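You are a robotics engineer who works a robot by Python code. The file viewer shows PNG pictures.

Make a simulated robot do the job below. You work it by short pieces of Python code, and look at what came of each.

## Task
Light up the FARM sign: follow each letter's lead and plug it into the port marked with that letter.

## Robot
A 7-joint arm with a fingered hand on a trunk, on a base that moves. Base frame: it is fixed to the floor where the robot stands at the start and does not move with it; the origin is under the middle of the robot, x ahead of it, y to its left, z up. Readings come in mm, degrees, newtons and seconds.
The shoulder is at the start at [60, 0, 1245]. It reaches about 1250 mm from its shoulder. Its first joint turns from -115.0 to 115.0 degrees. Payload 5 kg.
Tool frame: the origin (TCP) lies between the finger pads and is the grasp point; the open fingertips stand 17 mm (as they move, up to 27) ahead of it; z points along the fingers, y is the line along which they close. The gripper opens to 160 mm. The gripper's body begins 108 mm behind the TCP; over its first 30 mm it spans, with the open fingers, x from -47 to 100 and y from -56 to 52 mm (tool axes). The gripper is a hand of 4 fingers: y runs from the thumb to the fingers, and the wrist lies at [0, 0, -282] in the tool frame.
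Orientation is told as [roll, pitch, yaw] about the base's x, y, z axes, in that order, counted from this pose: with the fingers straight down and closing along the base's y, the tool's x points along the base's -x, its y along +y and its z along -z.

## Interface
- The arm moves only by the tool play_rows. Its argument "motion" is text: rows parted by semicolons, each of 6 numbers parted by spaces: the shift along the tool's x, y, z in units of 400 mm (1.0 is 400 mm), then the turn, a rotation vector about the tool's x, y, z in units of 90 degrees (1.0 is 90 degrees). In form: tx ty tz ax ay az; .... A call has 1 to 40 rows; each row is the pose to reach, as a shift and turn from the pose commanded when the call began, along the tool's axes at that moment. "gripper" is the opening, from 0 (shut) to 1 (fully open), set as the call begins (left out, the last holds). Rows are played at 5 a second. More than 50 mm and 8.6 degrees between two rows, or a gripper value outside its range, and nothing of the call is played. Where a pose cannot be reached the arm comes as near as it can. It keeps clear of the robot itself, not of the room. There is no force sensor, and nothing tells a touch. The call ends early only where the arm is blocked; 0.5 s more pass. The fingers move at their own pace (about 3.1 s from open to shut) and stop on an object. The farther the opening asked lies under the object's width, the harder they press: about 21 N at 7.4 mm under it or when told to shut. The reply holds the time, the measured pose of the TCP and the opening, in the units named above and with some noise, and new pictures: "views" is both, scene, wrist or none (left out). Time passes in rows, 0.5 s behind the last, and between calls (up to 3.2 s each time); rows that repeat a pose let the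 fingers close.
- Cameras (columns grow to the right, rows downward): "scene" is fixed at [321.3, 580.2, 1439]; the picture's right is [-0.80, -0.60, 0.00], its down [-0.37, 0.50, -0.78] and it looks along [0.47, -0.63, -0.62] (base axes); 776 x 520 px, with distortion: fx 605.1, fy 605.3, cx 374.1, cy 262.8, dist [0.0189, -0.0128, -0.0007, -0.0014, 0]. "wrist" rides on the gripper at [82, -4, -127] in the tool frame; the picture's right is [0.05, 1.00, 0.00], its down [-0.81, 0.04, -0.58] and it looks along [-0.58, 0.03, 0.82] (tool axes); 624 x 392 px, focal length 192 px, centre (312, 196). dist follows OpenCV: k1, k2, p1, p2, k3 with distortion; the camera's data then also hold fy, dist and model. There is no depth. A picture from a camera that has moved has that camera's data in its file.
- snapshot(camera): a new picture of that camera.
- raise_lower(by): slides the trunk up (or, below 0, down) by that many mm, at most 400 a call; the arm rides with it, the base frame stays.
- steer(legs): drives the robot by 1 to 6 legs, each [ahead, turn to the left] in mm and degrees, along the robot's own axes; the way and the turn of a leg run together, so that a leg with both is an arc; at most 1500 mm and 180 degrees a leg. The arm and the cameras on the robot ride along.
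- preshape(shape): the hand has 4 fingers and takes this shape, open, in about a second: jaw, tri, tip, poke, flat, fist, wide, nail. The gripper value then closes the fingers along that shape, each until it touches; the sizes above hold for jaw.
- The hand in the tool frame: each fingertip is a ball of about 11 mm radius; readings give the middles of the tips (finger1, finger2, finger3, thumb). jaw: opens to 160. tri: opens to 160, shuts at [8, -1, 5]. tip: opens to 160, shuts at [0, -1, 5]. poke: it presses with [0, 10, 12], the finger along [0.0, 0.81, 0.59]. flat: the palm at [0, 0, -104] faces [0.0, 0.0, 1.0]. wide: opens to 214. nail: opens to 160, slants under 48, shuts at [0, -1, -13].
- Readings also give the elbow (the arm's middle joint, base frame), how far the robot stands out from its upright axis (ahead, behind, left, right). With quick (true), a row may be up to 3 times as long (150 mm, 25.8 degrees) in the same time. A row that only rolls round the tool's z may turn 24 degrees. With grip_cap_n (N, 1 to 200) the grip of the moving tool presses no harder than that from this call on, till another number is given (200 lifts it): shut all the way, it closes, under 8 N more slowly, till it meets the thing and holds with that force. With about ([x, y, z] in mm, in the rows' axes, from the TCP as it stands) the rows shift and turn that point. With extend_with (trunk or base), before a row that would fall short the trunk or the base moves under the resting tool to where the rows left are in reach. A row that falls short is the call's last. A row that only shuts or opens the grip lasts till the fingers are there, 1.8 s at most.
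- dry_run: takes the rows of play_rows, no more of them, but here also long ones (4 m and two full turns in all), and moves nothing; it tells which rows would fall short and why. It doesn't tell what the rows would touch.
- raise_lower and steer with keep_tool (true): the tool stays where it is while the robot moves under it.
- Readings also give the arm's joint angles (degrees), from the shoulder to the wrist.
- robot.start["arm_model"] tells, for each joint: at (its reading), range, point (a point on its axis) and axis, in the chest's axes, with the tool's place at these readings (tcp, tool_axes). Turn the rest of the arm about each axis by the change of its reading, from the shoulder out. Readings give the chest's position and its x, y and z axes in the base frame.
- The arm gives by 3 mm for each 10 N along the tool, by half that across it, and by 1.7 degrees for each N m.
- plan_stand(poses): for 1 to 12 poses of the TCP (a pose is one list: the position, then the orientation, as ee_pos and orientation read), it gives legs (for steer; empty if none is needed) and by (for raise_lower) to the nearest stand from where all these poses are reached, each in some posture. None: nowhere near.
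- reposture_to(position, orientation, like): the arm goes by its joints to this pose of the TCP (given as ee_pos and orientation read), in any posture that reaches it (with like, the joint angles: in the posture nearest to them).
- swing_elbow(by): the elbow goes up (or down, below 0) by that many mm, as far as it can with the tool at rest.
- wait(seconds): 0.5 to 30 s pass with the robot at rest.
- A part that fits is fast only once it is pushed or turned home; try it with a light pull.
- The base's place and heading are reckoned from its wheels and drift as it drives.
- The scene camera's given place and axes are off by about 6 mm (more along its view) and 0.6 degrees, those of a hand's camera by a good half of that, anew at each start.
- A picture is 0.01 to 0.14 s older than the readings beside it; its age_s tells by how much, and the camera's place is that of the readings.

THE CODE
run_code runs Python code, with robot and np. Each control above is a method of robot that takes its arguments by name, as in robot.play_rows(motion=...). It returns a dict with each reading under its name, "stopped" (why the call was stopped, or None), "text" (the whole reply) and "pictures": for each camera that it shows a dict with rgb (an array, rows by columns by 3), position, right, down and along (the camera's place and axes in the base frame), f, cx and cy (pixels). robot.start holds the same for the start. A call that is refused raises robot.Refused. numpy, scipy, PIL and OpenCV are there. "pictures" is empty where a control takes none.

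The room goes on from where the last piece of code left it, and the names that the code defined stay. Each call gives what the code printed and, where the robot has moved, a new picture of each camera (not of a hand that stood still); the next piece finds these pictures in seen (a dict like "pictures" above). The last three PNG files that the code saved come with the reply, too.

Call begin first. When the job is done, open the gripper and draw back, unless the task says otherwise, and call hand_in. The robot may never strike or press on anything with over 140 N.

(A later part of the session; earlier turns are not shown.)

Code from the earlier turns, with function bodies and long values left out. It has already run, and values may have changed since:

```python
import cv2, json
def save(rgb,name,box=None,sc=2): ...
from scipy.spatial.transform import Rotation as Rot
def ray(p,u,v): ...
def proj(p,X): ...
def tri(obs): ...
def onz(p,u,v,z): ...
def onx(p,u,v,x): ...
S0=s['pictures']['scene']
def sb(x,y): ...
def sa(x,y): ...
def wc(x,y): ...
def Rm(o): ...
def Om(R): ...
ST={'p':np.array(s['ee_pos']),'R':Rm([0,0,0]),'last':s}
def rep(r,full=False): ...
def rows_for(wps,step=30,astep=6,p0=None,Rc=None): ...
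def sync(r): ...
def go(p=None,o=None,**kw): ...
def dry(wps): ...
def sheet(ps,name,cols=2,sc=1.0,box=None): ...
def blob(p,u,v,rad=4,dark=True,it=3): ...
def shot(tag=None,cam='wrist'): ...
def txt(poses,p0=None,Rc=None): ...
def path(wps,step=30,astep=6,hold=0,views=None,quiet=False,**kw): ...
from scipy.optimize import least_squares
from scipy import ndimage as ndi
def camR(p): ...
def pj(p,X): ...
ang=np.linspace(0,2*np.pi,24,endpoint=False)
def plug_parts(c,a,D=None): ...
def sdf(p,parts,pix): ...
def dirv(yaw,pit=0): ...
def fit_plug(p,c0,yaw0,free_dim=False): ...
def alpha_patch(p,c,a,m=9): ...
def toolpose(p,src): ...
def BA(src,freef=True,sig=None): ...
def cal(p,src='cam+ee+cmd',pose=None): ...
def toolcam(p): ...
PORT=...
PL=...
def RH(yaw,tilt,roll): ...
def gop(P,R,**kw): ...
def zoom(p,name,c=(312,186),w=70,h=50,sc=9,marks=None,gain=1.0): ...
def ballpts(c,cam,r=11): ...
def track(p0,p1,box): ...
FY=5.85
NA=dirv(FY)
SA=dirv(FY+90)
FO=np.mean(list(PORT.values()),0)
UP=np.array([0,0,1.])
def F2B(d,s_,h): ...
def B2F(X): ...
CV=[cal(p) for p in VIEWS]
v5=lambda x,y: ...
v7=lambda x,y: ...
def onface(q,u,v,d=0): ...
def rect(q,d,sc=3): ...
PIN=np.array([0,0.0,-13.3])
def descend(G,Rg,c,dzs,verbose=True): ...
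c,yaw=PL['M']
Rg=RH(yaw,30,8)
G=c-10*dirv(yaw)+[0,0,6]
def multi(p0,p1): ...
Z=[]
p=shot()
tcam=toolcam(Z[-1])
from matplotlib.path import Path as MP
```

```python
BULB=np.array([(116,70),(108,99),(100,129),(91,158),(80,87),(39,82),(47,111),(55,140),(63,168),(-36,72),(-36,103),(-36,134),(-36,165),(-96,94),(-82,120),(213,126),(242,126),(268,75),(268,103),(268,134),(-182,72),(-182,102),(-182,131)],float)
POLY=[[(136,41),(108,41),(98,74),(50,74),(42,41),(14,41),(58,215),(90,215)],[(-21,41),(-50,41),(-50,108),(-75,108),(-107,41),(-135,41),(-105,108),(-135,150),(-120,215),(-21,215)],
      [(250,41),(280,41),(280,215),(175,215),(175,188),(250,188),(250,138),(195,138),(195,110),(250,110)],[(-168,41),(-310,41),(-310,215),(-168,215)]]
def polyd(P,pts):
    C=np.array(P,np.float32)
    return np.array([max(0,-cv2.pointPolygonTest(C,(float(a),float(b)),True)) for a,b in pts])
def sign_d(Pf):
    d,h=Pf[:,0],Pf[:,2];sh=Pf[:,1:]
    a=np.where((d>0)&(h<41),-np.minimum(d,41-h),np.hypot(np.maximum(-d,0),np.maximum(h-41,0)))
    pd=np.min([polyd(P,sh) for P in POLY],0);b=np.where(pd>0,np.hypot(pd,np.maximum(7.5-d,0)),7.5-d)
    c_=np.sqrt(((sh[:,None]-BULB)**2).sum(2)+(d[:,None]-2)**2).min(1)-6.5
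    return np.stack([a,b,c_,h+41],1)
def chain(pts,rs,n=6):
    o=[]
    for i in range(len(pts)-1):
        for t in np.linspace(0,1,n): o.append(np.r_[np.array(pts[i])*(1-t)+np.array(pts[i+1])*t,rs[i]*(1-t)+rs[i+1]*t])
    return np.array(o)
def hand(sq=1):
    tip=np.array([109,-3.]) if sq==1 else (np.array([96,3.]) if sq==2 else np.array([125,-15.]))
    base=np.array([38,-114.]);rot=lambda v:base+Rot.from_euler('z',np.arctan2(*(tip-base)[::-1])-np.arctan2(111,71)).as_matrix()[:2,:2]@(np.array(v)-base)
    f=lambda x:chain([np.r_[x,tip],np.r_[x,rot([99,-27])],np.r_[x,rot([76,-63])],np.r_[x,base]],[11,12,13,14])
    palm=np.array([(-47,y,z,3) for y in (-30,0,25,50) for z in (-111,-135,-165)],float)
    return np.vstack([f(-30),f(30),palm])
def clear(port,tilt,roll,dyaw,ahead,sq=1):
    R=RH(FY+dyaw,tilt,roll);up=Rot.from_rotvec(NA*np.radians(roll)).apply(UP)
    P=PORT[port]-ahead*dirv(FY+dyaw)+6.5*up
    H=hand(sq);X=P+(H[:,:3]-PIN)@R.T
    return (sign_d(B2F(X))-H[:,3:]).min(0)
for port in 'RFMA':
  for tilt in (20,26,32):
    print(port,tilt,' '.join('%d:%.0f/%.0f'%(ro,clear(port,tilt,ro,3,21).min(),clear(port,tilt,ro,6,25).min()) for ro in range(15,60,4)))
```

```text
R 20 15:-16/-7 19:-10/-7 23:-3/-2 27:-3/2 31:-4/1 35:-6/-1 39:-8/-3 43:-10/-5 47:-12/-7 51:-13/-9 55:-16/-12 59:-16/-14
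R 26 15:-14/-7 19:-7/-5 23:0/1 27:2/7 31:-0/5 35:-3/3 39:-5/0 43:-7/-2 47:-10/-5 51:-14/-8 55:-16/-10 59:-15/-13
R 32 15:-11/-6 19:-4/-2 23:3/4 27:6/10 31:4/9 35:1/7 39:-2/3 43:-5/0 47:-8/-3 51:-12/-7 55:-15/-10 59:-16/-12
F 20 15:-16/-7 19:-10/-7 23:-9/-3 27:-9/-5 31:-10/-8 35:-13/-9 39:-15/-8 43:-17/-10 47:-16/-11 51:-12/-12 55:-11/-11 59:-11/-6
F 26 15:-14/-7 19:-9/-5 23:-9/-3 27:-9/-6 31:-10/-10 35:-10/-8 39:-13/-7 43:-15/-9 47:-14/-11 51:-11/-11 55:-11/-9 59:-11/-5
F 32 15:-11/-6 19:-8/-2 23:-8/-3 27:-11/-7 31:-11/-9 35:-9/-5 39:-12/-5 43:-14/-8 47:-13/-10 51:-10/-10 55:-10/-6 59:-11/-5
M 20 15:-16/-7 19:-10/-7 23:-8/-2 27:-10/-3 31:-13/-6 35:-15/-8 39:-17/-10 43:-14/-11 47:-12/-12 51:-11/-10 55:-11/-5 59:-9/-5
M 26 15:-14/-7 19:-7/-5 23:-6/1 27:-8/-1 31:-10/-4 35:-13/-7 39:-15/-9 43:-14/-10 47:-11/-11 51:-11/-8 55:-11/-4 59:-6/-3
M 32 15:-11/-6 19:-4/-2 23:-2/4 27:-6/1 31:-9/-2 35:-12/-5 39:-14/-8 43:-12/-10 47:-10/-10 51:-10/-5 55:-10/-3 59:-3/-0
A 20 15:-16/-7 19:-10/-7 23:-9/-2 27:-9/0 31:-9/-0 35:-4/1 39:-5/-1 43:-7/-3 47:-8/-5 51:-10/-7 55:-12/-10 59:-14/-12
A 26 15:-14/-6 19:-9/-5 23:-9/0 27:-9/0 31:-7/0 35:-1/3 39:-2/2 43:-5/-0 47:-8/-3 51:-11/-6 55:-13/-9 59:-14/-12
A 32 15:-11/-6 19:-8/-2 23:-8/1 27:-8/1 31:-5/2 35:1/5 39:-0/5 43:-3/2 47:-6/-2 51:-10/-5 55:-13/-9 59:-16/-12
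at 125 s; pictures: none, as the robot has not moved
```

```python
DIM=dict(L=26.,rb=5.4,lt=9.5,rt=2.6,lr=10.,rc=2.5)
def plug_parts(c,a,D=None,up=None):
    D=D or DIM
    a=a/np.linalg.norm(a);e1=np.cross(a,[0,0,1.] if up is None else up);e1/=np.linalg.norm(e1);e2=np.cross(a,e1)
    ring=lambda s,r: c+a*s+r*(np.outer(np.cos(ang),e1)+np.outer(np.sin(ang),e2))
    an=ang+np.pi/24;b=D['rb']-D['rc']
    box=lambda s: c+a*s+np.outer(b*np.sign(np.cos(an))+D['rc']*np.cos(an),e1)+np.outer(b*np.sign(np.sin(an))+D['rc']*np.sin(an),e2)
    h=D['L']/2
    return [np.vstack([box(h),box(-h)]),
            np.vstack([ring(h,D['rt']),ring(h+D['lt']-2.2,D['rt']),ring(h+D['lt']-.8,D['rt']*.75),ring(h+D['lt'],D['rt']*.3)]),
            np.vstack([ring(-h,3.8),ring(-h-D['lr'],2.6)])]
for i,k in [(9,'M'),(9,'F'),(10,'F'),(11,'M'),(11,'F'),(13,'F'),(12,'F'),(14,'F'),(15,'F'),(15,'M')]:
    print(i,k,fit_plug(CV[i],*PL[k],True))
# scene camera
obsS=[]
for k,uv in zip('RFMA',[sa(702,881),sa(770,814),sa(834,753),sa(894,696)]): obsS.append((PORT[k],np.array(blob(S0,*uv,rad=3))))
for k,(c,yaw) in PL.items():
    o_,d_=ray(S0,*{'R':sb(999,402),'F':sb(977,593),'M':sb(828,728),'A':sb(688,958)}[k]);c0=o_+d_*(767-o_[2])/d_[2]
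    f_=fit_plug(S0,c0,yaw);obsS.append((c,pj(S0,f_[0])[0]));print(k,f_)
def scam(x,rgb=None):
    Rc=camR(S0)@Rot.from_rotvec(np.radians(x[:3])).as_matrix();q=dict(S0);q.update(position=S0['position']+x[3:6],right=Rc[:,0],down=Rc[:,1],along=Rc[:,2])
    if rgb is not None:q['rgb']=rgb
    return q
o=least_squares(lambda x:np.r_[np.concatenate([(pj(scam(x),X)[0]-uv)/.25 for X,uv in obsS]),x[:3]/.8,x[3:]/8],np.zeros(6));XS=o.x;print(XS,o.fun[:16]*.25)
c,yaw=PL['R'];Rg=RH(yaw,26,2.5);G=c-8*dirv(yaw)+[0,0,6]
r=gop(G+[0,0,45],Rg,hold=1);r=gop(G+[0,0,15],Rg,step=10,hold=2);p=shot();q=cal(p);print(fit_plug(q,c,yaw),r['joint angles'])
zoom(p,'a.png',c=(312,192),marks=[pj(q,P) for P in plug_parts(c,dirv(yaw))],gain=1.6)
```

```text
9 M (array([546.47,  32.24, 767.  ]), np.float64(187.56561982997215), np.float64(0.06407708161258795), array([26.76,  5.64,  9.29,  2.6 ]))
9 F (array([527.4 , -92.24, 767.  ]), np.float64(179.5407346438018), np.float64(0.08754856954933676), array([26.7 ,  5.19,  9.21,  2.14]))
10 F (array([526.68, -92.38, 767.  ]), np.float64(179.0519774415588), np.float64(0.10286830374031236), array([27.29,  5.47,  9.08,  2.49]))
11 M (array([545.06,  32.39, 767.  ]), np.float64(187.45386560091092), np.float64(0.05293038148366767), array([25.9 ,  5.54,  9.4 ,  2.5 ]))
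11 F (array([526.42, -91.2 , 767.  ]), np.float64(179.0205695483341), np.float64(0.055390983195666474), array([26.75,  5.34,  8.67,  2.61]))
13 F (array([526.61, -92.83, 767.  ]), np.float64(179.5584560576046), np.float64(0.0518893649705989), array([26.39,  5.08,  8.41,  2.31]))
12 F (array([527.  , -92.01, 767.  ]), np.float64(179.3310850355254), np.float64(0.06172608472387799), array([26.72,  5.14,  8.2 ,  2.35]))
14 F (array([526.1 , -92.57, 767.  ]), np.float64(179.6433859650813), np.float64(0.04292237842394281), array([26.75,  4.94,  7.15,  1.74]))
15 F (array([527.31, -91.26, 767.  ]), np.float64(178.91062661966347), np.float64(0.111882810589029), array([27.76,  5.19,  8.3 ,  2.26]))
15 M (array([545.87,  33.15, 767.  ]), np.float64(187.1640000946869), np.float64(0.11943041893719926), array([28.05,  5.09,  7.98,  2.2 ]))
A (array([541.5 , 166.13, 767.  ]), np.float64(182.3574521462819), np.float64(0.08392930203324395), array([], dtype=float64))
M (array([557.15,  15.6 , 767.  ]), np.float64(188.47879571183415), np.float64(0.09258010874838436), array([], dtype=float64))
F (array([ 538.06, -112.51,  767.  ]), np.float64(178.2403000092665), np.float64(0.09039545027340343), array([], dtype=float64))
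R (array([ 598.17, -269.74,  767.  ]), np.float64(186.43824512350545), np.float64(0.09249114958580891), array([], dtype=float64))
[ -0.25   0.56   0.06   4.95   1.98 -17.98] [ 0.02 -0.1   0.04 -0.04  0.06  0.07  0.13  0.09 -0.24  0.17  0.36  0.03 -0.17 -0.21 -0.18 -0.03]
t 127.6 pos [585.0, -243.6, 804.9] ori [2.7, -26.0, -173.9] w 21.9 stopped None
t 128.6 pos [584.7, -243.9, 775.2] ori [2.9, -26.1, -173.9] w 21.9 stopped None
(array([ 585.66, -244.48,  767.  ]), np.float64(186.3763170939784), np.float64(0.20538111435103493), array([], dtype=float64)) [-5.9, 69.6, -33.8, 94.6, 26.9, 49.0, 46.0]
at 129 s; pictures: scene, wrist, a.png
```

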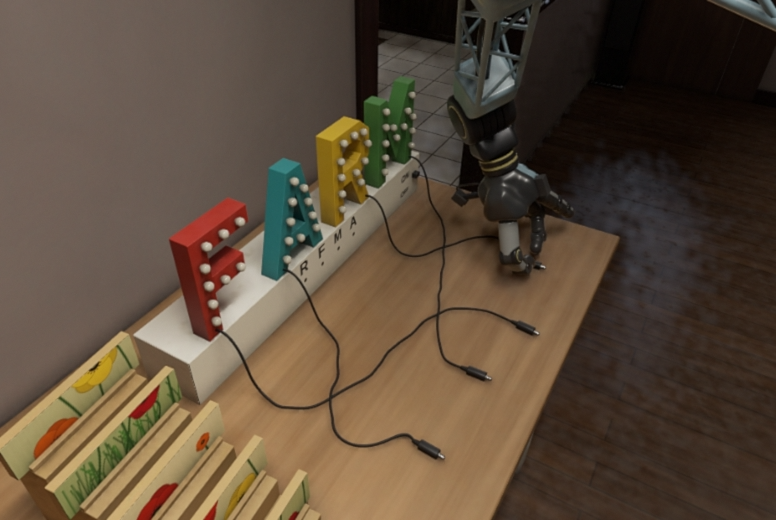

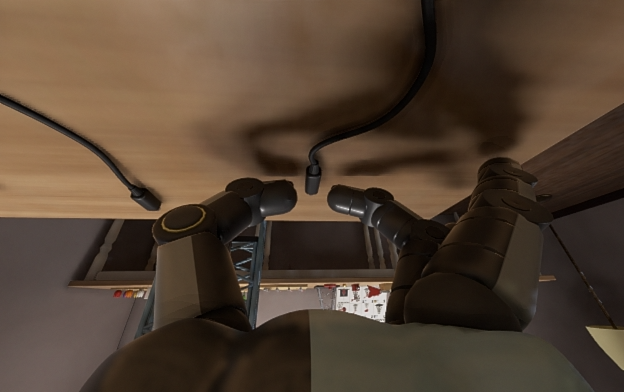

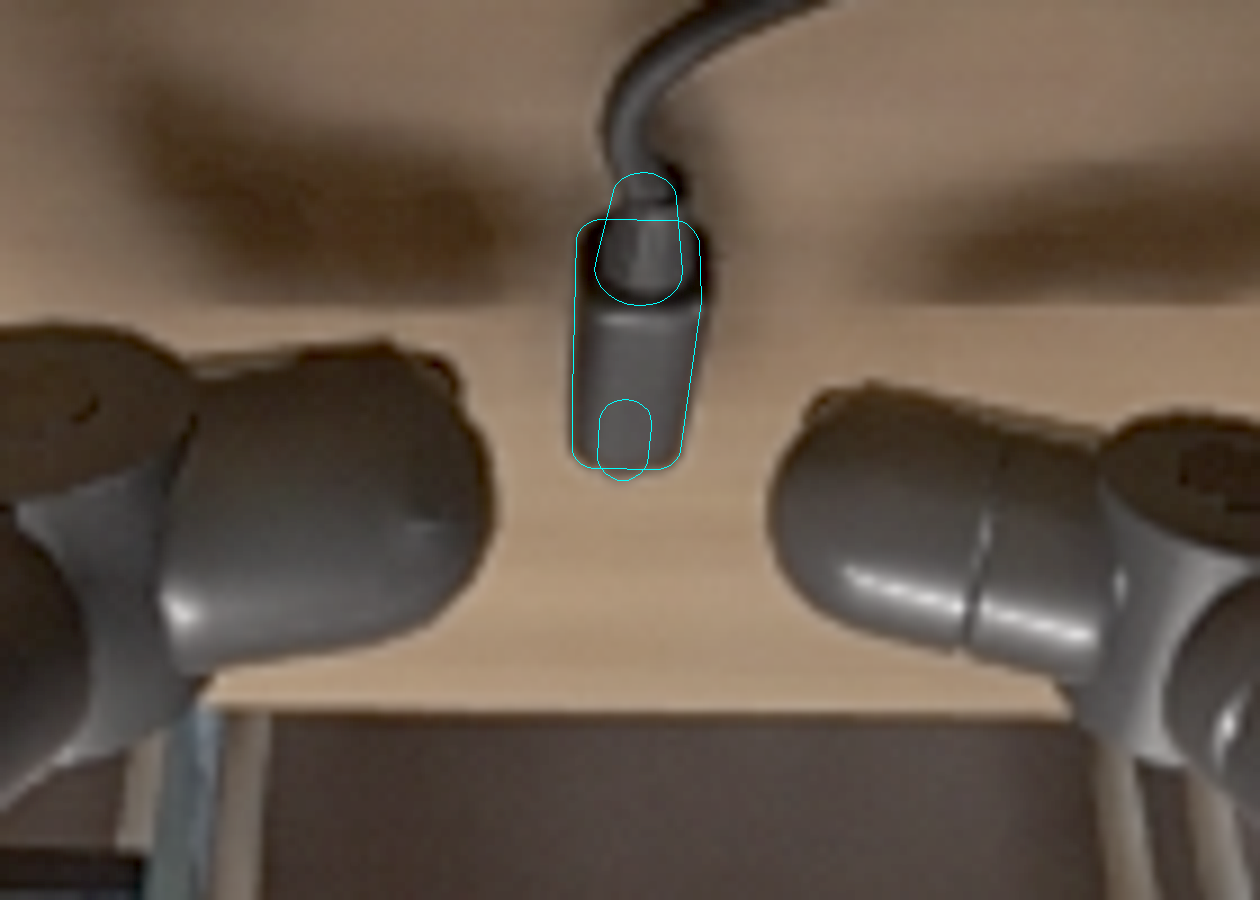

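```python
DIM.update(L=26.5,rb=5.5,lt=9.3,rt=2.65)
def TP(P,R): return (np.array(P,float)-R@PIN,R)
dry([TP([595,-240,805],Rg),TP([620,-220,815],RH(142,26,2.5)),TP([650,-170,820],RH(97,26,2.5))])
prev=p;D=[]
for dz in (6,4,2.5,1,-0.5,-2):
    r=gop(G+[0,0,dz],Rg,step=5,hold=1);p=shot();print('  ',dz,track(prev,p,(304,165,320,196)),r['fingertips'][0],r['fingertips'][1],r['fingertips'][3]);prev=p;D.append(p)
q=cal(p);zoom(p,'a.png',c=(312,192),marks=[pj(q,P) for P in plug_parts(c,dirv(yaw))],gain=1.6)
```

```text
every row is in reach
fingertips at the last pose, as now bent (base frame): [[530.0, -212.0, 814.0], [629.0, -171.0, 820.0], [523.0, -158.0, 840.0], [673.0, -166.0, 819.0]]
t 129.4 pos [583.8, -242.9, 765.5] ori [2.8, -26.0, -173.9] w 21.9 stopped None
   6 [ 0.57 10.35] [29.9, 124.5, -15.1] [-0.9, 20.9, -11.2] [0.7, -23.4, -13.2]
t 130.3 pos [586.7, -243.2, 764.7] ori [2.9, -25.9, -173.9] w 22.2 stopped None
   4 [-0.34  2.52] [29.9, 123.6, -13.4] [-0.9, 20.9, -11.2] [0.7, -23.4, -13.2]
t 131.3 pos [587.5, -245.5, 763.3] ori [2.9, -25.9, -173.9] w 22.2 stopped None
   2.5 [-1.52  1.23] [30.2, 125.5, -14.7] [-0.9, 20.9, -11.2] [0.0, -23.9, -13.5]
t 132.2 pos [587.8, -245.3, 762.9] ori [3.3, -25.8, -174.2] w 22.1 stopped None
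   1 [0.24 0.68] [29.6, 124.4, -15.1] [-0.9, 20.9, -11.2] [-0.1, -22.9, -14.4]
t 133.2 pos [586.9, -243.0, 762.5] ori [3.4, -25.7, -174.3] w 22.3 stopped None
   -0.5 [0.62 0.36] [30.4, 125.5, -15.2] [-0.9, 20.9, -11.2] [0.4, -23.2, -15.8]
t 134.1 pos [587.0, -242.7, 762.2] ori [2.6, -25.9, -173.8] w 22.4 stopped None
   -2 [0.42 0.76] [30.4, 128.3, -18.4] [-0.9, 20.9, -11.2] [-0.8, -22.7, -13.7]
at 134 s; pictures: scene, wrist, a.png
```

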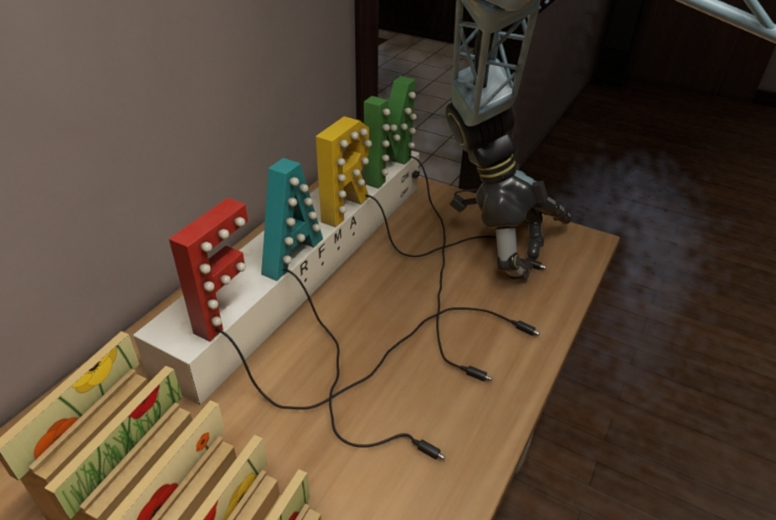

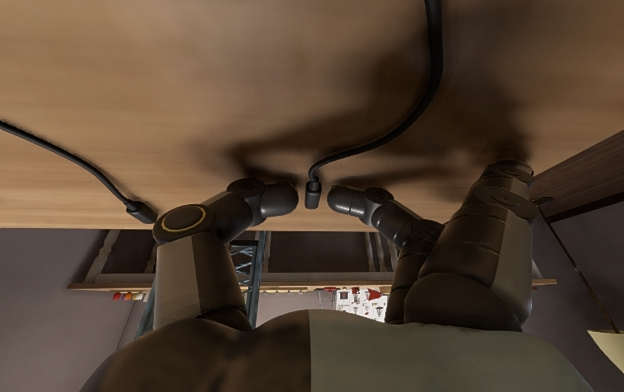

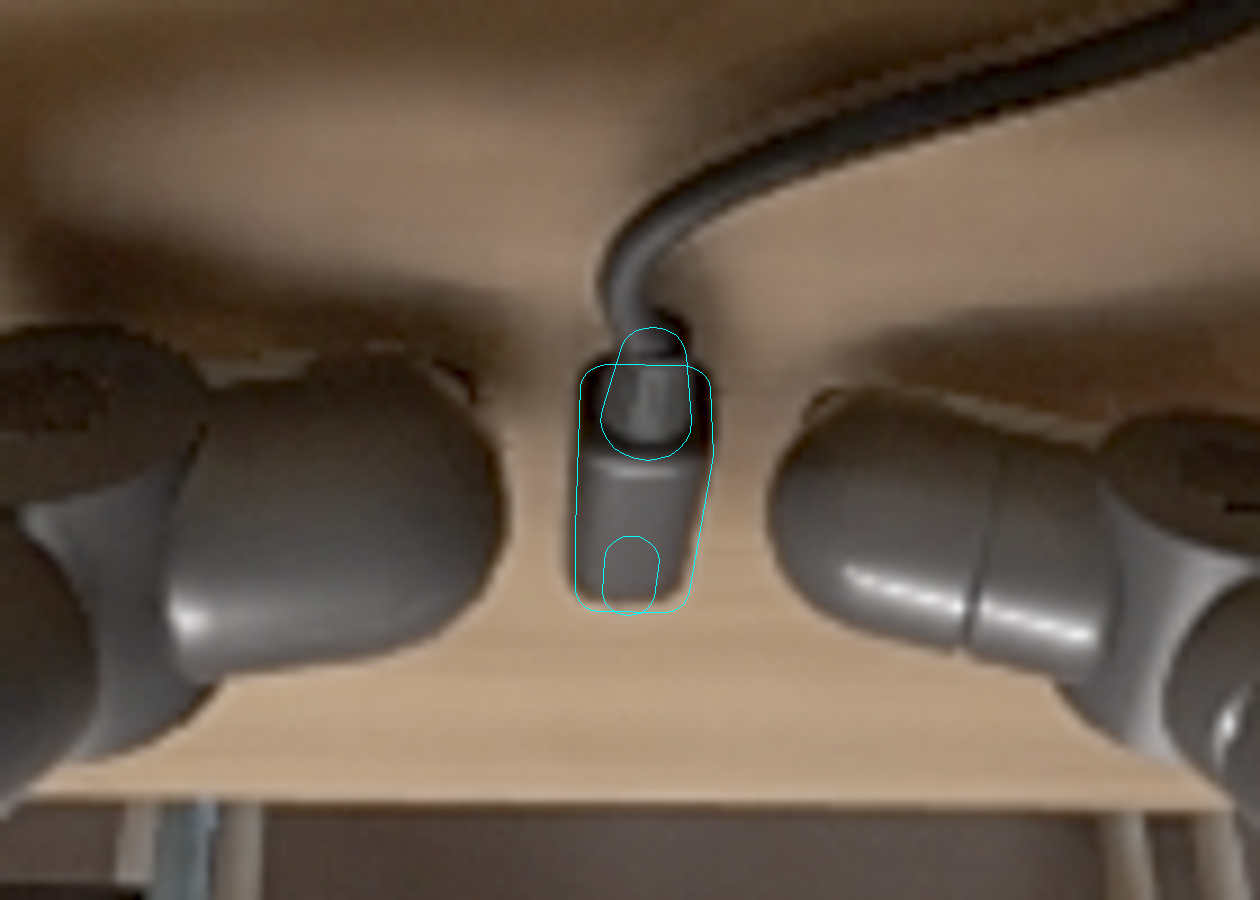

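```python
p0=p
r=go(gripper=0,grip_cap_n=5,hold=10);print(r['fingertips']);p1=shot();s1=shot(cam='scene')
r=gop(G+[0,0,15],Rg,step=4,hold=2);print(r['fingertips']);p2=shot();s2=shot(cam='scene')
sheet([zoom(x,None,c=(312,192),w=50,h=35,sc=7,gain=1.8) for x in (p0,p1,p2)],'a.png')
sheet([zoom(x,None,c=(528,258),w=50,h=35,sc=7,gain=1.5) for x in (s1,s2)],'b.png')
```

```text
t 137.1 pos [586.9, -243.4, 761.5] ori [3.7, -25.6, -174.3] w 6.6 stopped None
[[30.3, 124.3, -14.0], [-0.6, 10.9, -12.0], [-29.7, 101.2, 2.0], [0.1, -18.1, -15.2]]
t 139.0 pos [586.6, -244.3, 776.5] ori [2.9, -25.9, -174.0] w 5.0 stopped None
[[30.4, 107.3, -2.2], [0.2, 12.1, -11.4], [-29.6, 107.0, -1.0], [0.6, -18.0, -13.6]]
at 139 s; pictures: scene, wrist, a.png, b.png
```

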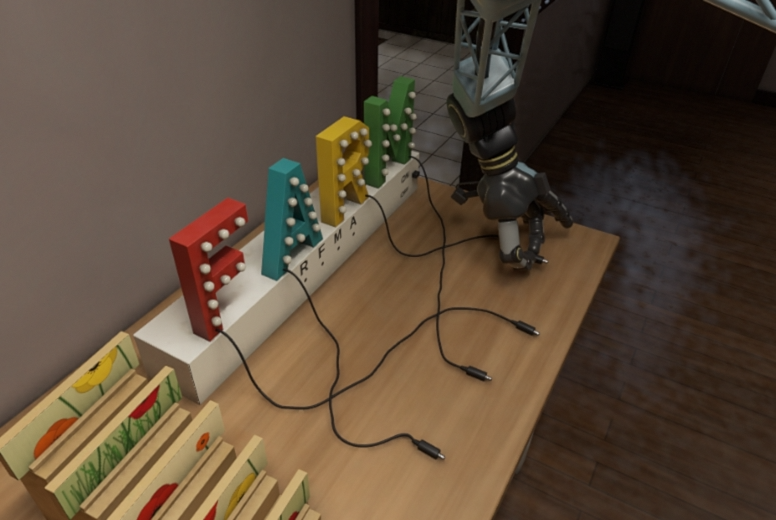

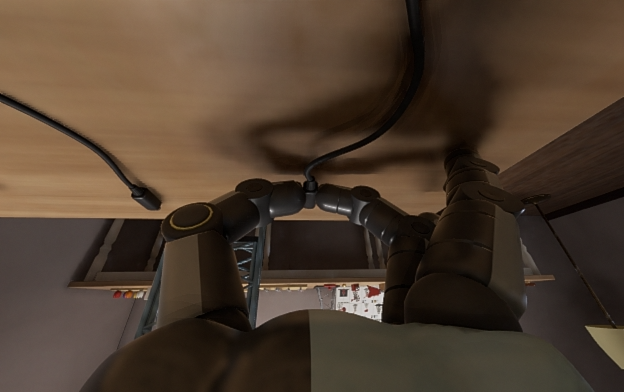

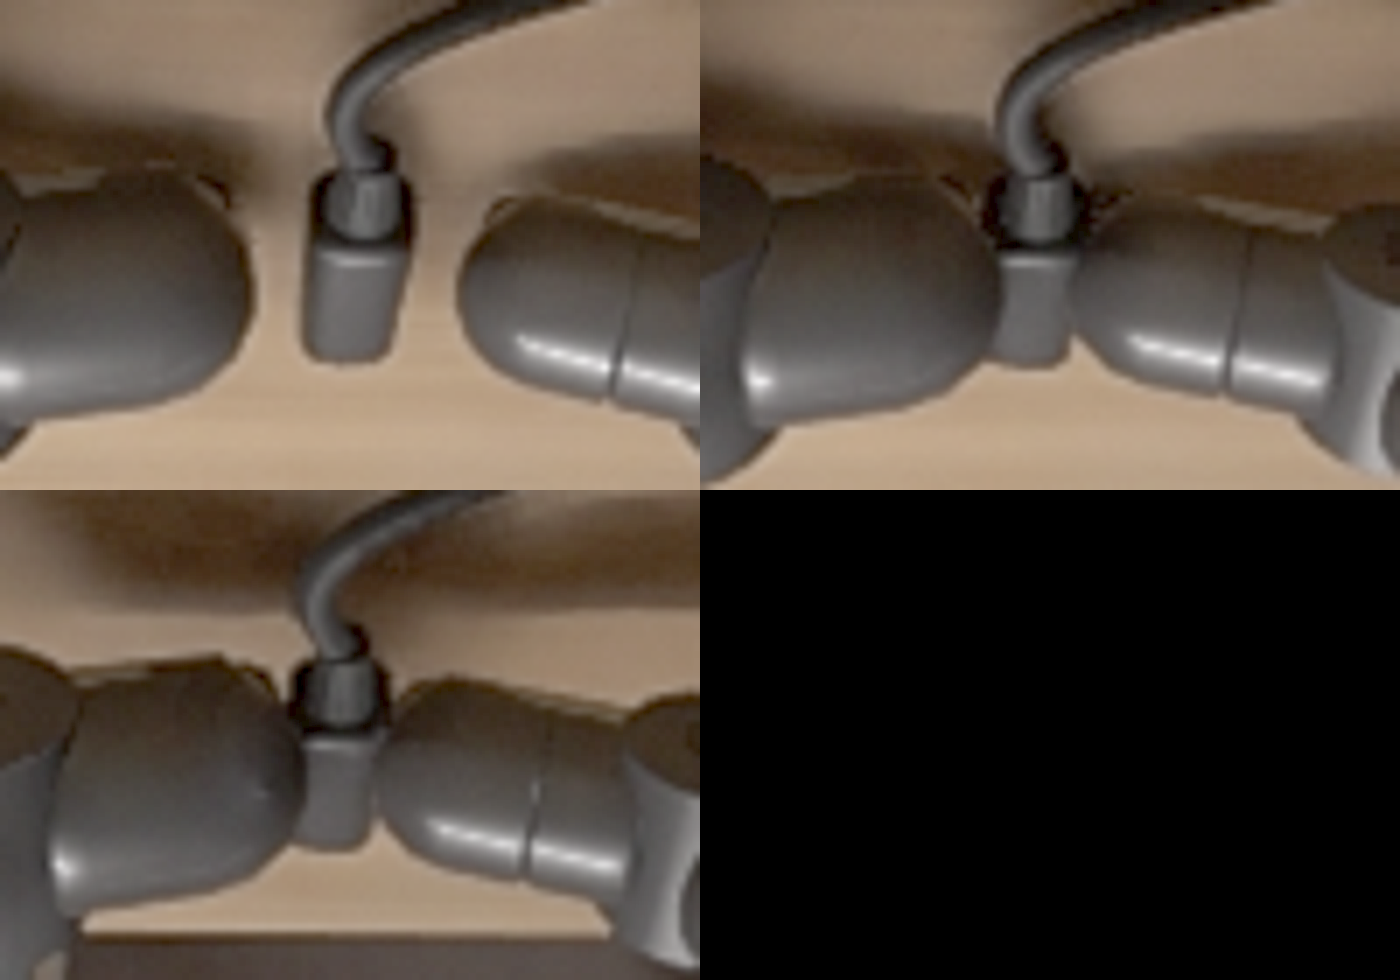

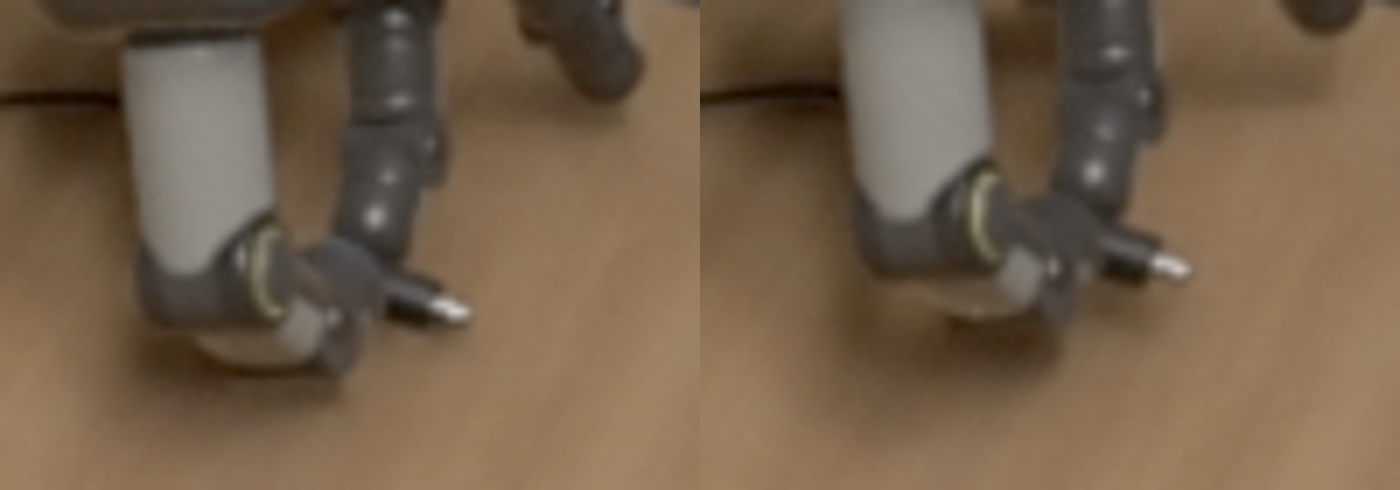

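```python
REF=p1;Z=[p2];ZS=[]
r=path([TP([595,-240,805],Rg),TP([620,-220,812],RH(142,26,2.5))],step=15,astep=5);Z.append(shot());ZS.append(shot(cam='scene'))
r=path([TP([650,-170,815],RH(97,26,2.5))],step=15,astep=5);Z.append(shot());ZS.append(shot(cam='scene'));print(r['joint angles'])
sheet([zoom(x,None,c=(312,192),w=50,h=35,sc=7,gain=1.8) for x in Z],'a.png')
sheet([zoom(x,None,c=pj(scam(XS),x['cp']+x['cR']@PIN)[0],w=50,h=35,sc=7,gain=1.5) for x in ZS],'b.png')
dry([TP([690,-100,815],RH(52,26,2.5)),TP([730,-20,815],RH(9,26,10)),TP([780,45,815],RH(9,26,27)),TP([825,50,808],RH(9,26,27))])
```

```text
t 142.0 pos [615.8, -215.1, 800.5] ori [2.8, -25.8, 141.1] w 3.9 stopped None
t 144.3 pos [649.6, -162.2, 803.9] ori [2.6, -26.0, 95.9] w 3.9 stopped None
[-0.1, 66.4, -34.3, 96.7, 63.9, 62.7, 101.9]
every row is in reach
fingertips at the last pose, as now bent (base frame): [[789.0, 149.0, 830.0], [824.0, 62.0, 811.0], [844.0, 146.0, 854.0], [827.0, 36.0, 801.0]]
at 144 s; pictures: scene, wrist, a.png, b.png
```

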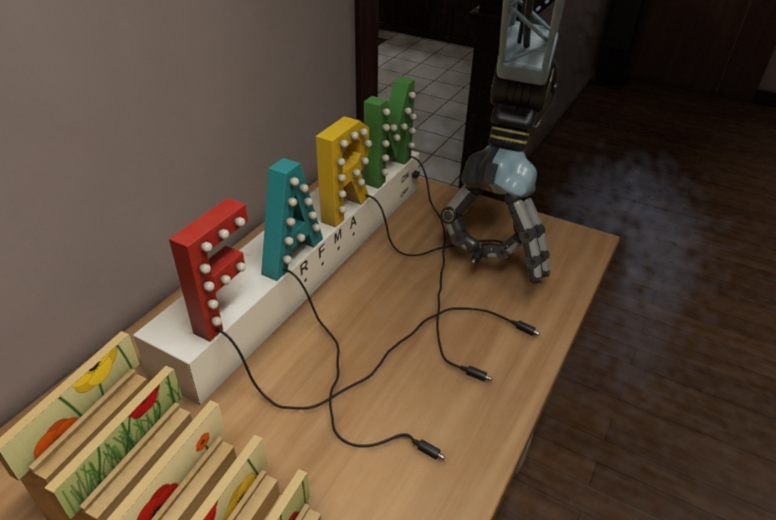

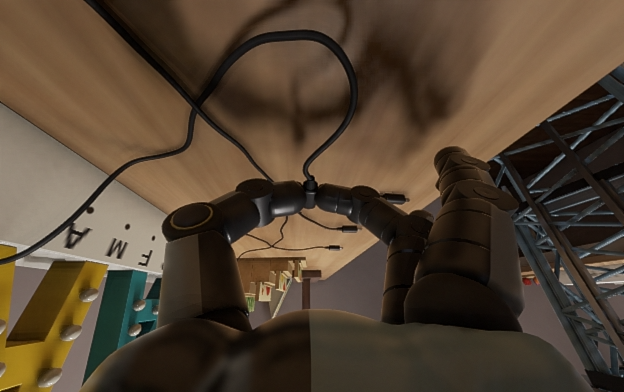

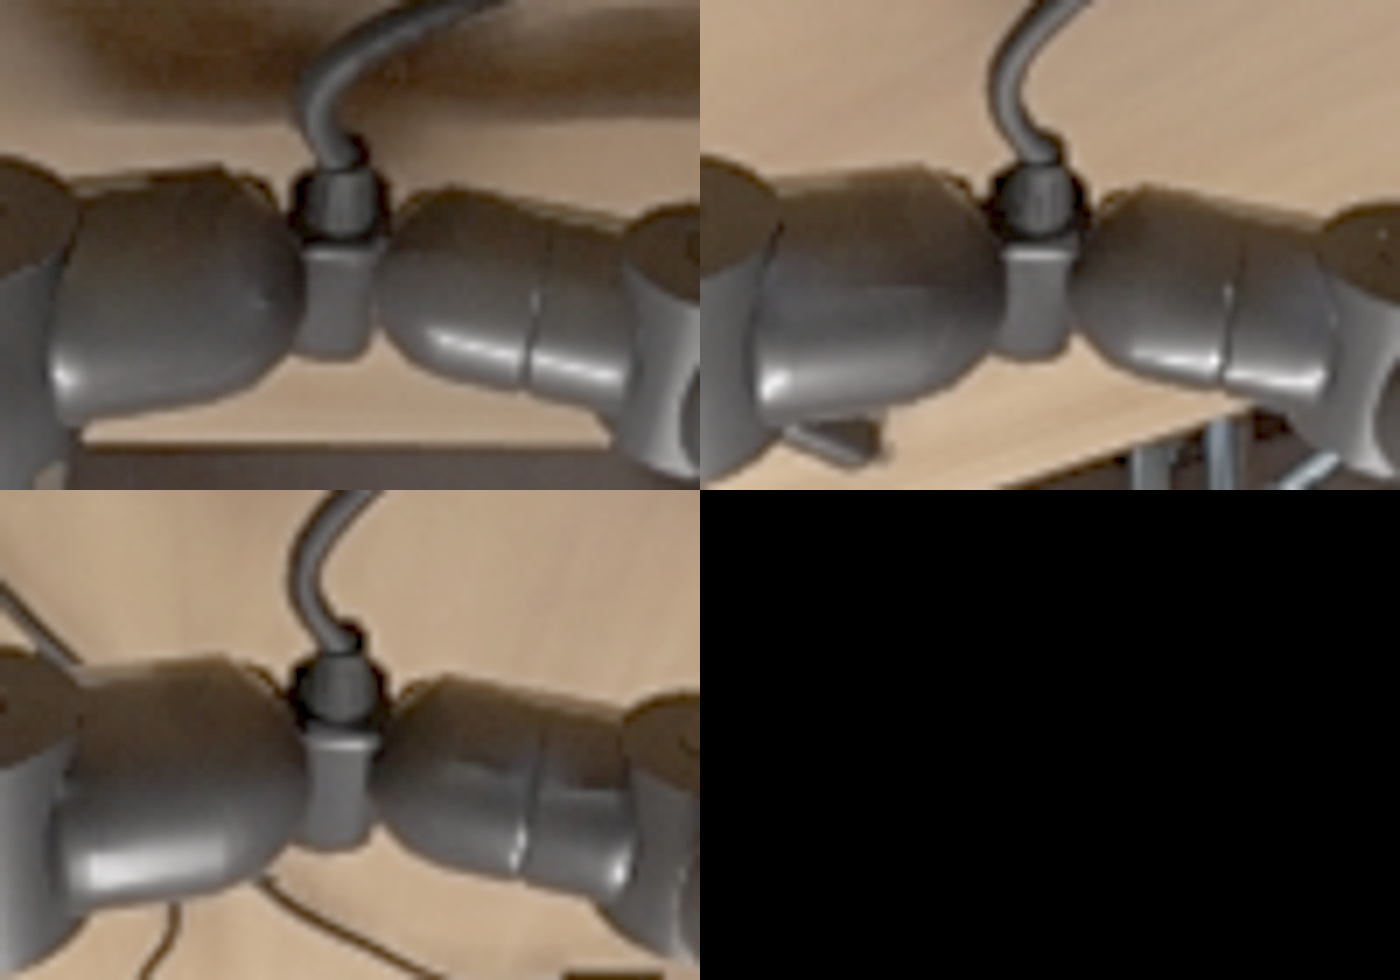

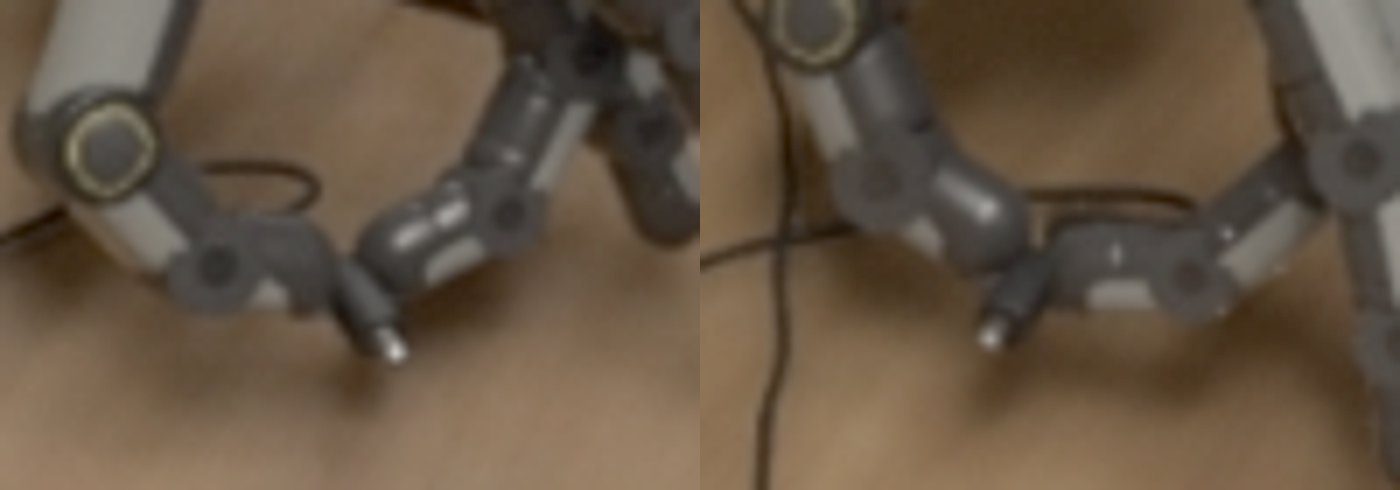

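```python
r=path([TP([690,-100,815],RH(52,26,2.5))],step=15,astep=5);Z.append(shot());ZS.append(shot(cam='scene'));print(r['joint angles'])
r=path([TP([730,-20,815],RH(12,26,8))],step=15,astep=5);Z.append(shot());ZS.append(shot(cam='scene'));print(r['joint angles'])
sheet([zoom(x,None,c=(312,192),w=50,h=35,sc=7,gain=1.8) for x in Z[-2:]],'a.png')
sheet([zoom(x,None,c=pj(scam(XS),x['cp']+x['cR']@PIN)[0],w=50,h=35,sc=7,gain=1.5) for x in ZS[-2:]],'b.png')
```

```text
t 146.7 pos [693.8, -93.3, 803.3] ori [2.8, -25.8, 50.9] w 3.5 stopped None
[-4.7, 61.3, -29.7, 108.9, 91.2, 49.1, 125.1]
t 149.0 pos [734.9, -14.8, 803.1] ori [9.0, -25.7, 7.8] w 3.5 stopped None
[-11.8, 58.2, -23.1, 113.8, 117.3, 34.6, 149.0]
at 149 s; pictures: scene, wrist, a.png, b.png
```

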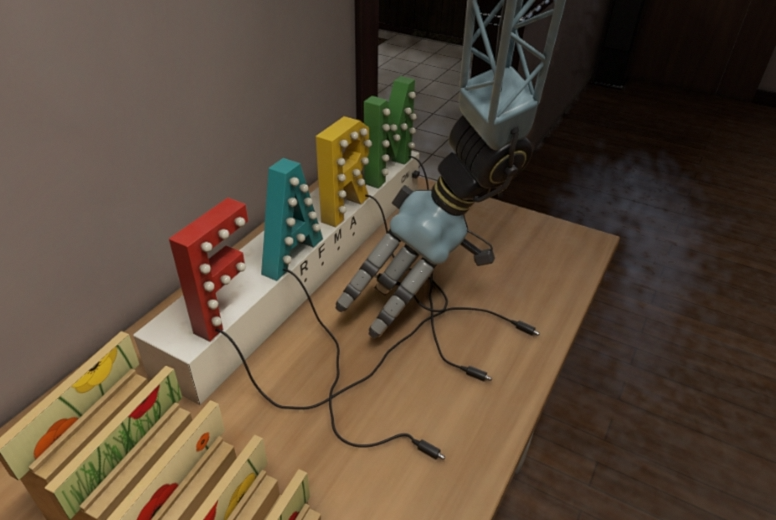

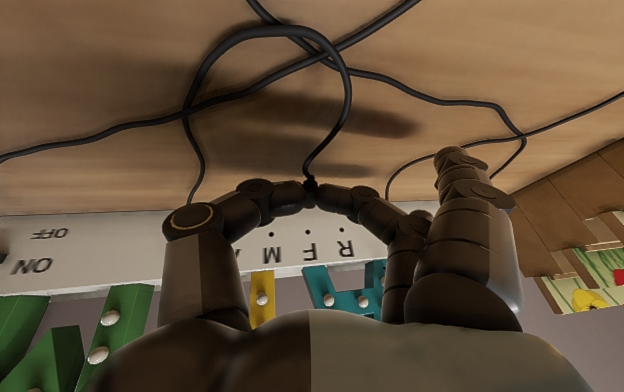

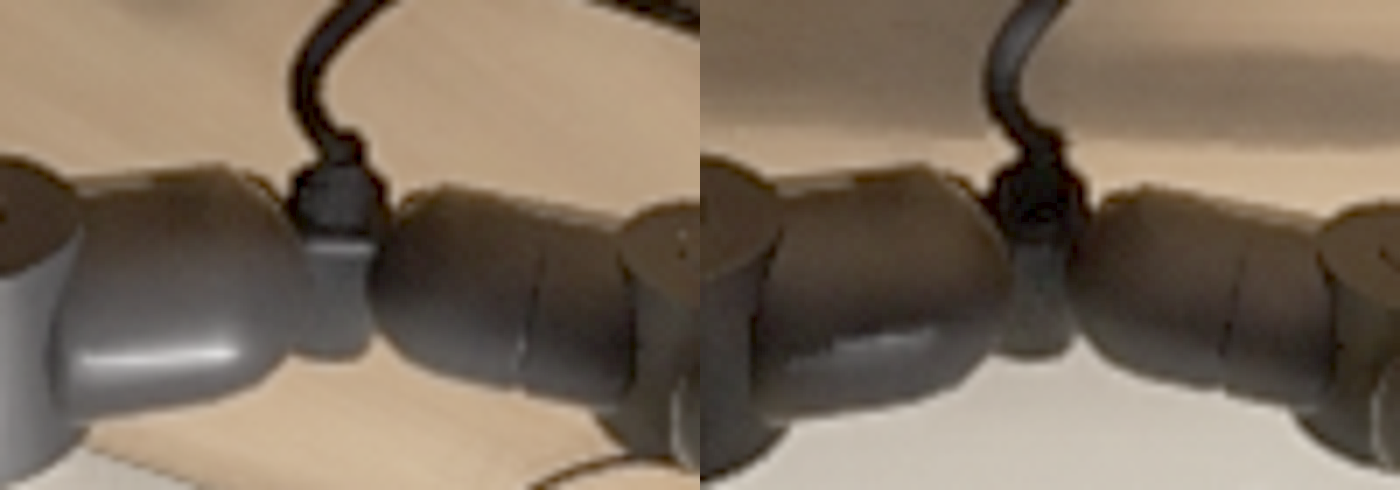

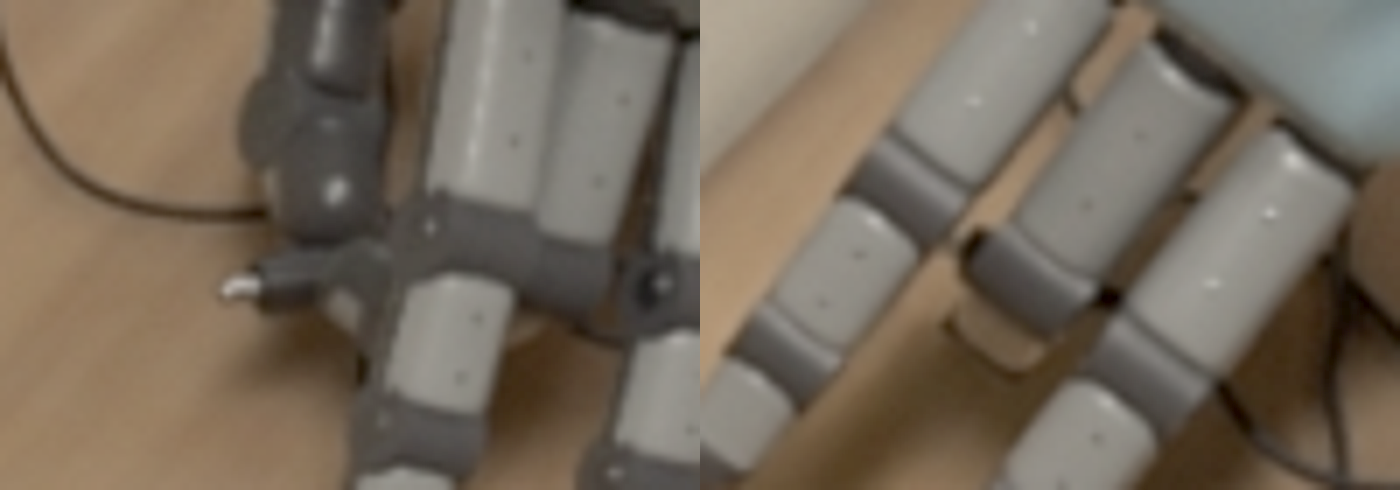

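```python
PS={'A':-72,'M':-24,'F':24,'R':72}
PORT={k:F2B(0,v,0) for k,v in PS.items()}
def perturb(q,x):
    dR=Rot.from_rotvec(np.radians(x[3:6])).as_matrix()
    return cal(q,pose=(q['t']+x[:3],dR@q['R']))
def darkimg(rgb):
    g=rgb.astype(np.float32).mean(2)
    k=cv2.getStructuringElement(cv2.MORPH_ELLIPSE,(13,13))
    bg=cv2.morphologyEx(cv2.GaussianBlur(g,(0,0),0.7),cv2.MORPH_CLOSE,k)
    return np.clip(1-g/np.maximum(bg,1),-.2,1),bg
q7=CV[7];ob=[(PORT[k],np.array(blob(q7,*pj(q7,PORT[k])[0],rad=5,it=6))) for k in PS]
o=least_squares(lambda x:np.r_[np.concatenate([(pj(perturb(q7,x),X)[0]-uv)/.1 for X,uv in ob]),x[:3]/1,x[3:]/.15],np.zeros(6));print(o.x,o.fun[:8]*.1)
q7=perturb(q7,o.x)
ss,hh=np.meshgrid(np.arange(-88,87,.6),np.arange(-8,37,.6));TX=FO+ss.reshape(-1,1)*SA+hh.reshape(-1,1)*UP
def samp(im,uv): return ndi.map_coordinates(im,[uv[:,1],uv[:,0]],order=1,mode='nearest')
TD=samp(cv2.GaussianBlur(darkimg(q7['rgb'])[0],(0,0),.6),pj(q7,TX))
keep=ndi.binary_dilation(TD.reshape(ss.shape)>.25,iterations=5).ravel();TX=TX[keep];TD=TD[keep];print(len(TD))
def facefit(p,verbose=True,x0=None):
    q=cal(p);dk,bg=darkimg(p['rgb'])
    uv=pj(q,TX);b=samp(bg,uv);lvl=np.percentile(b,80)
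    ok=cv2.erode((bg>0.62*lvl).astype(np.uint8),np.ones((7,7),np.uint8)).astype(np.float32)
    x=np.zeros(6)
    for sg in (2.0,0.7):
        m=samp(ok,pj(perturb(q,x),TX))>.99;D_=cv2.GaussianBlur(dk,(0,0),sg)
        f=lambda x:np.r_[(samp(D_,pj(perturb(q,x),TX[m]))-TD[m])/0.6,x[:3]/1.2,x[3:]/.15]
        o=least_squares(f,x,diff_step=None,x_scale=[1,1,1,.2,.2,.2]);x=o.x
    if verbose: print('facefit',x,'n',m.sum(),'rms %.3f'%(0.6*np.sqrt(np.mean(o.fun[:-6]**2))))
    return perturb(q,x)
# in-hand pose (tool frame)
TCAM=toolcam(Z[-1])
def inhand(front,rear,tilt0,along,verbose=True):
    Rh=RH(0,tilt0,0)
    def mk(x):
        a=Rh.T@dirv(x[2],x[3]);up=Rh.T@dirv(x[2],x[3]+90)
        return PIN+Rh.T@np.array([along,x[0],x[1]]),a,up
    def f(x):
        c_,a,up=mk(x);h=DIM['L']/2
        return np.r_[pj(TCAM,c_+a*h+up*DIM['rb'])[0]-front,pj(TCAM,c_-a*h+up*DIM['rb'])[0]-[0,.5]-rear]
    o=least_squares(f,[0,-6,0,0])
    if verbose: print('in hand: lateral %.1f, up %.1f, yaw %.1f, pitch %.1f'%tuple(o.x))
    return mk(o.x)
z7=lambda x,y:np.array([262+x/7-.5,157+y/7-.5])
inhand(z7(348,361),z7(360,260),26,8)
IH=inhand(z7(330,358),z7(340,248),26,8)
def tipof(IH): return IH[0]+IH[1]*(DIM['L']/2+DIM['lt'])
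ims=[]
for x in ZS[:3]+[s2]:
    t,R=toolpose(x,'ee+cmd');sc_=scam(XS)
    ims.append(zoom(x,None,c=pj(sc_,t+R@IH[0])[0],w=28,h=20,sc=12,gain=1.5,marks=[pj(sc_,t+P@R.T) for P in plug_parts(IH[0],IH[1],up=IH[2])[:2]]))
sheet(ims,'a.png')
q=facefit(Z[-1]);print(B2F(q['t']+q['R']@tipof(IH)))
```

```text
[ 0.95 -0.05 -0.98 -0.14 -0.    0.09] [ 0.05  0.03 -0.02  0.   -0.02 -0.01 -0.   -0.03]
6846
in hand: lateral 0.3, up -6.4, yaw -0.2, pitch -2.0
in hand: lateral -1.9, up -7.1, yaw -0.3, pitch 0.2
facefit [ 0.12 -0.37  0.15  0.   -0.04 -0.42] n 5360 rms 0.076
[-90.03  13.24   5.26]
at 149 s; pictures: a.png
```

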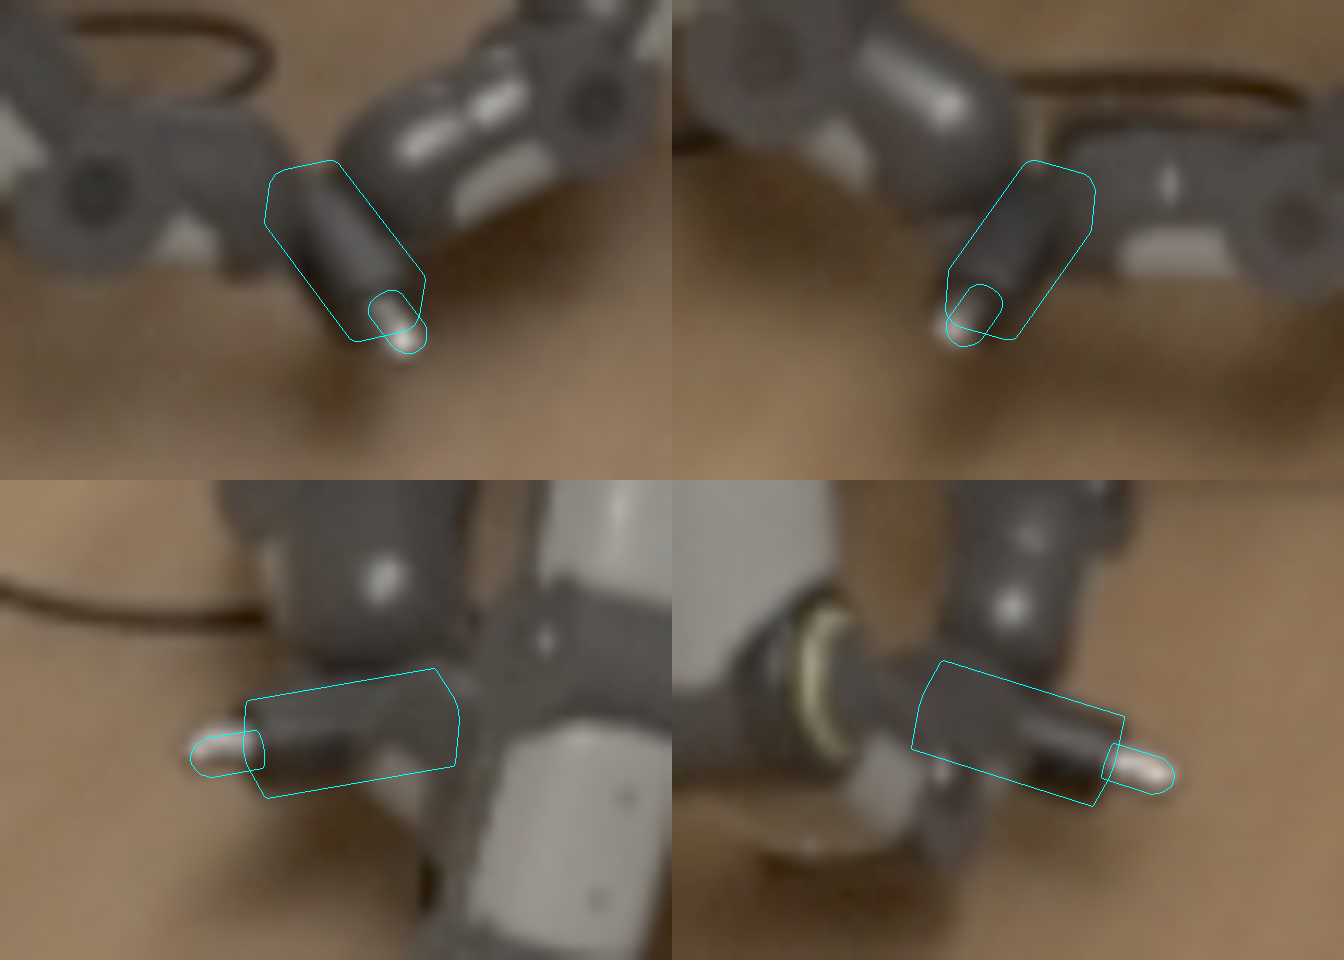

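```python
def inhand(front,rear,tilt0,along,verbose=True):
    Rh=RH(0,tilt0,0)
    def mk(x):
        a=Rh.T@dirv(x[2],x[3]);up=Rh.T@dirv(x[2],x[3]+90)
        return PIN+Rh.T@np.array([along,x[0],x[1]]),a,up
    def f(x):
        c_,a,up=mk(x);h=DIM['L']/2
        return np.r_[pj(TCAM,c_+a*h+up*DIM['rb'])[0]-[0,.2]-front,pj(TCAM,c_-a*h+up*DIM['rb'])[0]+[0,.2]-rear]
    o=least_squares(f,[0,-6,0,0])
    if verbose: print('in hand: lateral %.1f, up %.1f, yaw %.1f, pitch %.1f'%tuple(o.x))
    return mk(o.x)
inhand(z7(348,361),z7(360,260),26,8)
IH=inhand(z7(330,358),z7(340,248),26,8)
OFF=np.zeros(3)
def tipto(port,d,R,ds=0,dh=0,**kw):
    return go(F2B(d,PS[port]+ds,dh)-R@tipof(IH)-OFF,R,**kw)
def look(port,name='a.png',verbose=False):
    p=shot();q=facefit(p,verbose);T=q['t']+q['R']@tipof(IH);e=B2F(T)-[0,PS[port],0];a=(q['R']@IH[1])@np.stack([NA,SA,UP],1)
    print('tip d,s,h',e,'axis yaw %.1f pitch %.1f'%(np.degrees(np.arctan2(a[1],a[0])),np.degrees(np.arcsin(a[2]))),'true-cmd',q['t']-p['cp'],'w',ST['last']['grip_width'])
    ring=lambda X:pj(q,X+3*(np.outer(np.cos(ang),SA)+np.outer(np.sin(ang),UP)))
    if name: zoom(p,name,c=(312,200),w=75,h=52,sc=9,gain=1.6,marks=[ring(X) for X in PORT.values()]+[pj(TCAM,P) for P in plug_parts(IH[0],IH[1],up=IH[2])[:2]])
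    p['fit']=q;p['e']=e
    return p
Ri=RH(FY+2.5,25,27)
r=tipto('R',-55,Ri,step=12,astep=4,hold=1)
r=tipto('R',-25,Ri,step=8,hold=2);print(r['joint angles'],r['fingertips'])
p=look('R',verbose=True)
```

```text
in hand: lateral 0.3, up -6.5, yaw -0.1, pitch -0.3
in hand: lateral -1.9, up -7.2, yaw -0.3, pitch 1.9
t 150.8 pos [765.3, 50.6, 800.6] ori [29.3, -22.2, -3.7] w 3.5 stopped None
t 152.3 pos [794.5, 53.1, 799.9] ori [29.3, -22.2, -3.7] w 3.5 stopped None
[0.1, 61.1, -8.8, 101.6, 98.2, 37.1, 172.5] [[29.9, 109.8, -3.9], [0.2, 11.2, -10.7], [-30.1, 109.3, -4.0], [-0.4, -17.6, -14.1]]
facefit [ 0.86 -0.74 -0.02 -0.04  0.01  0.07] n 4292 rms 0.050
tip d,s,h [-23.48  -0.2    0.27] axis yaw 1.8 pitch 0.7 true-cmd [ 1.53 -0.05  0.25] w 3.5
at 152 s; pictures: scene, wrist, a.png
```

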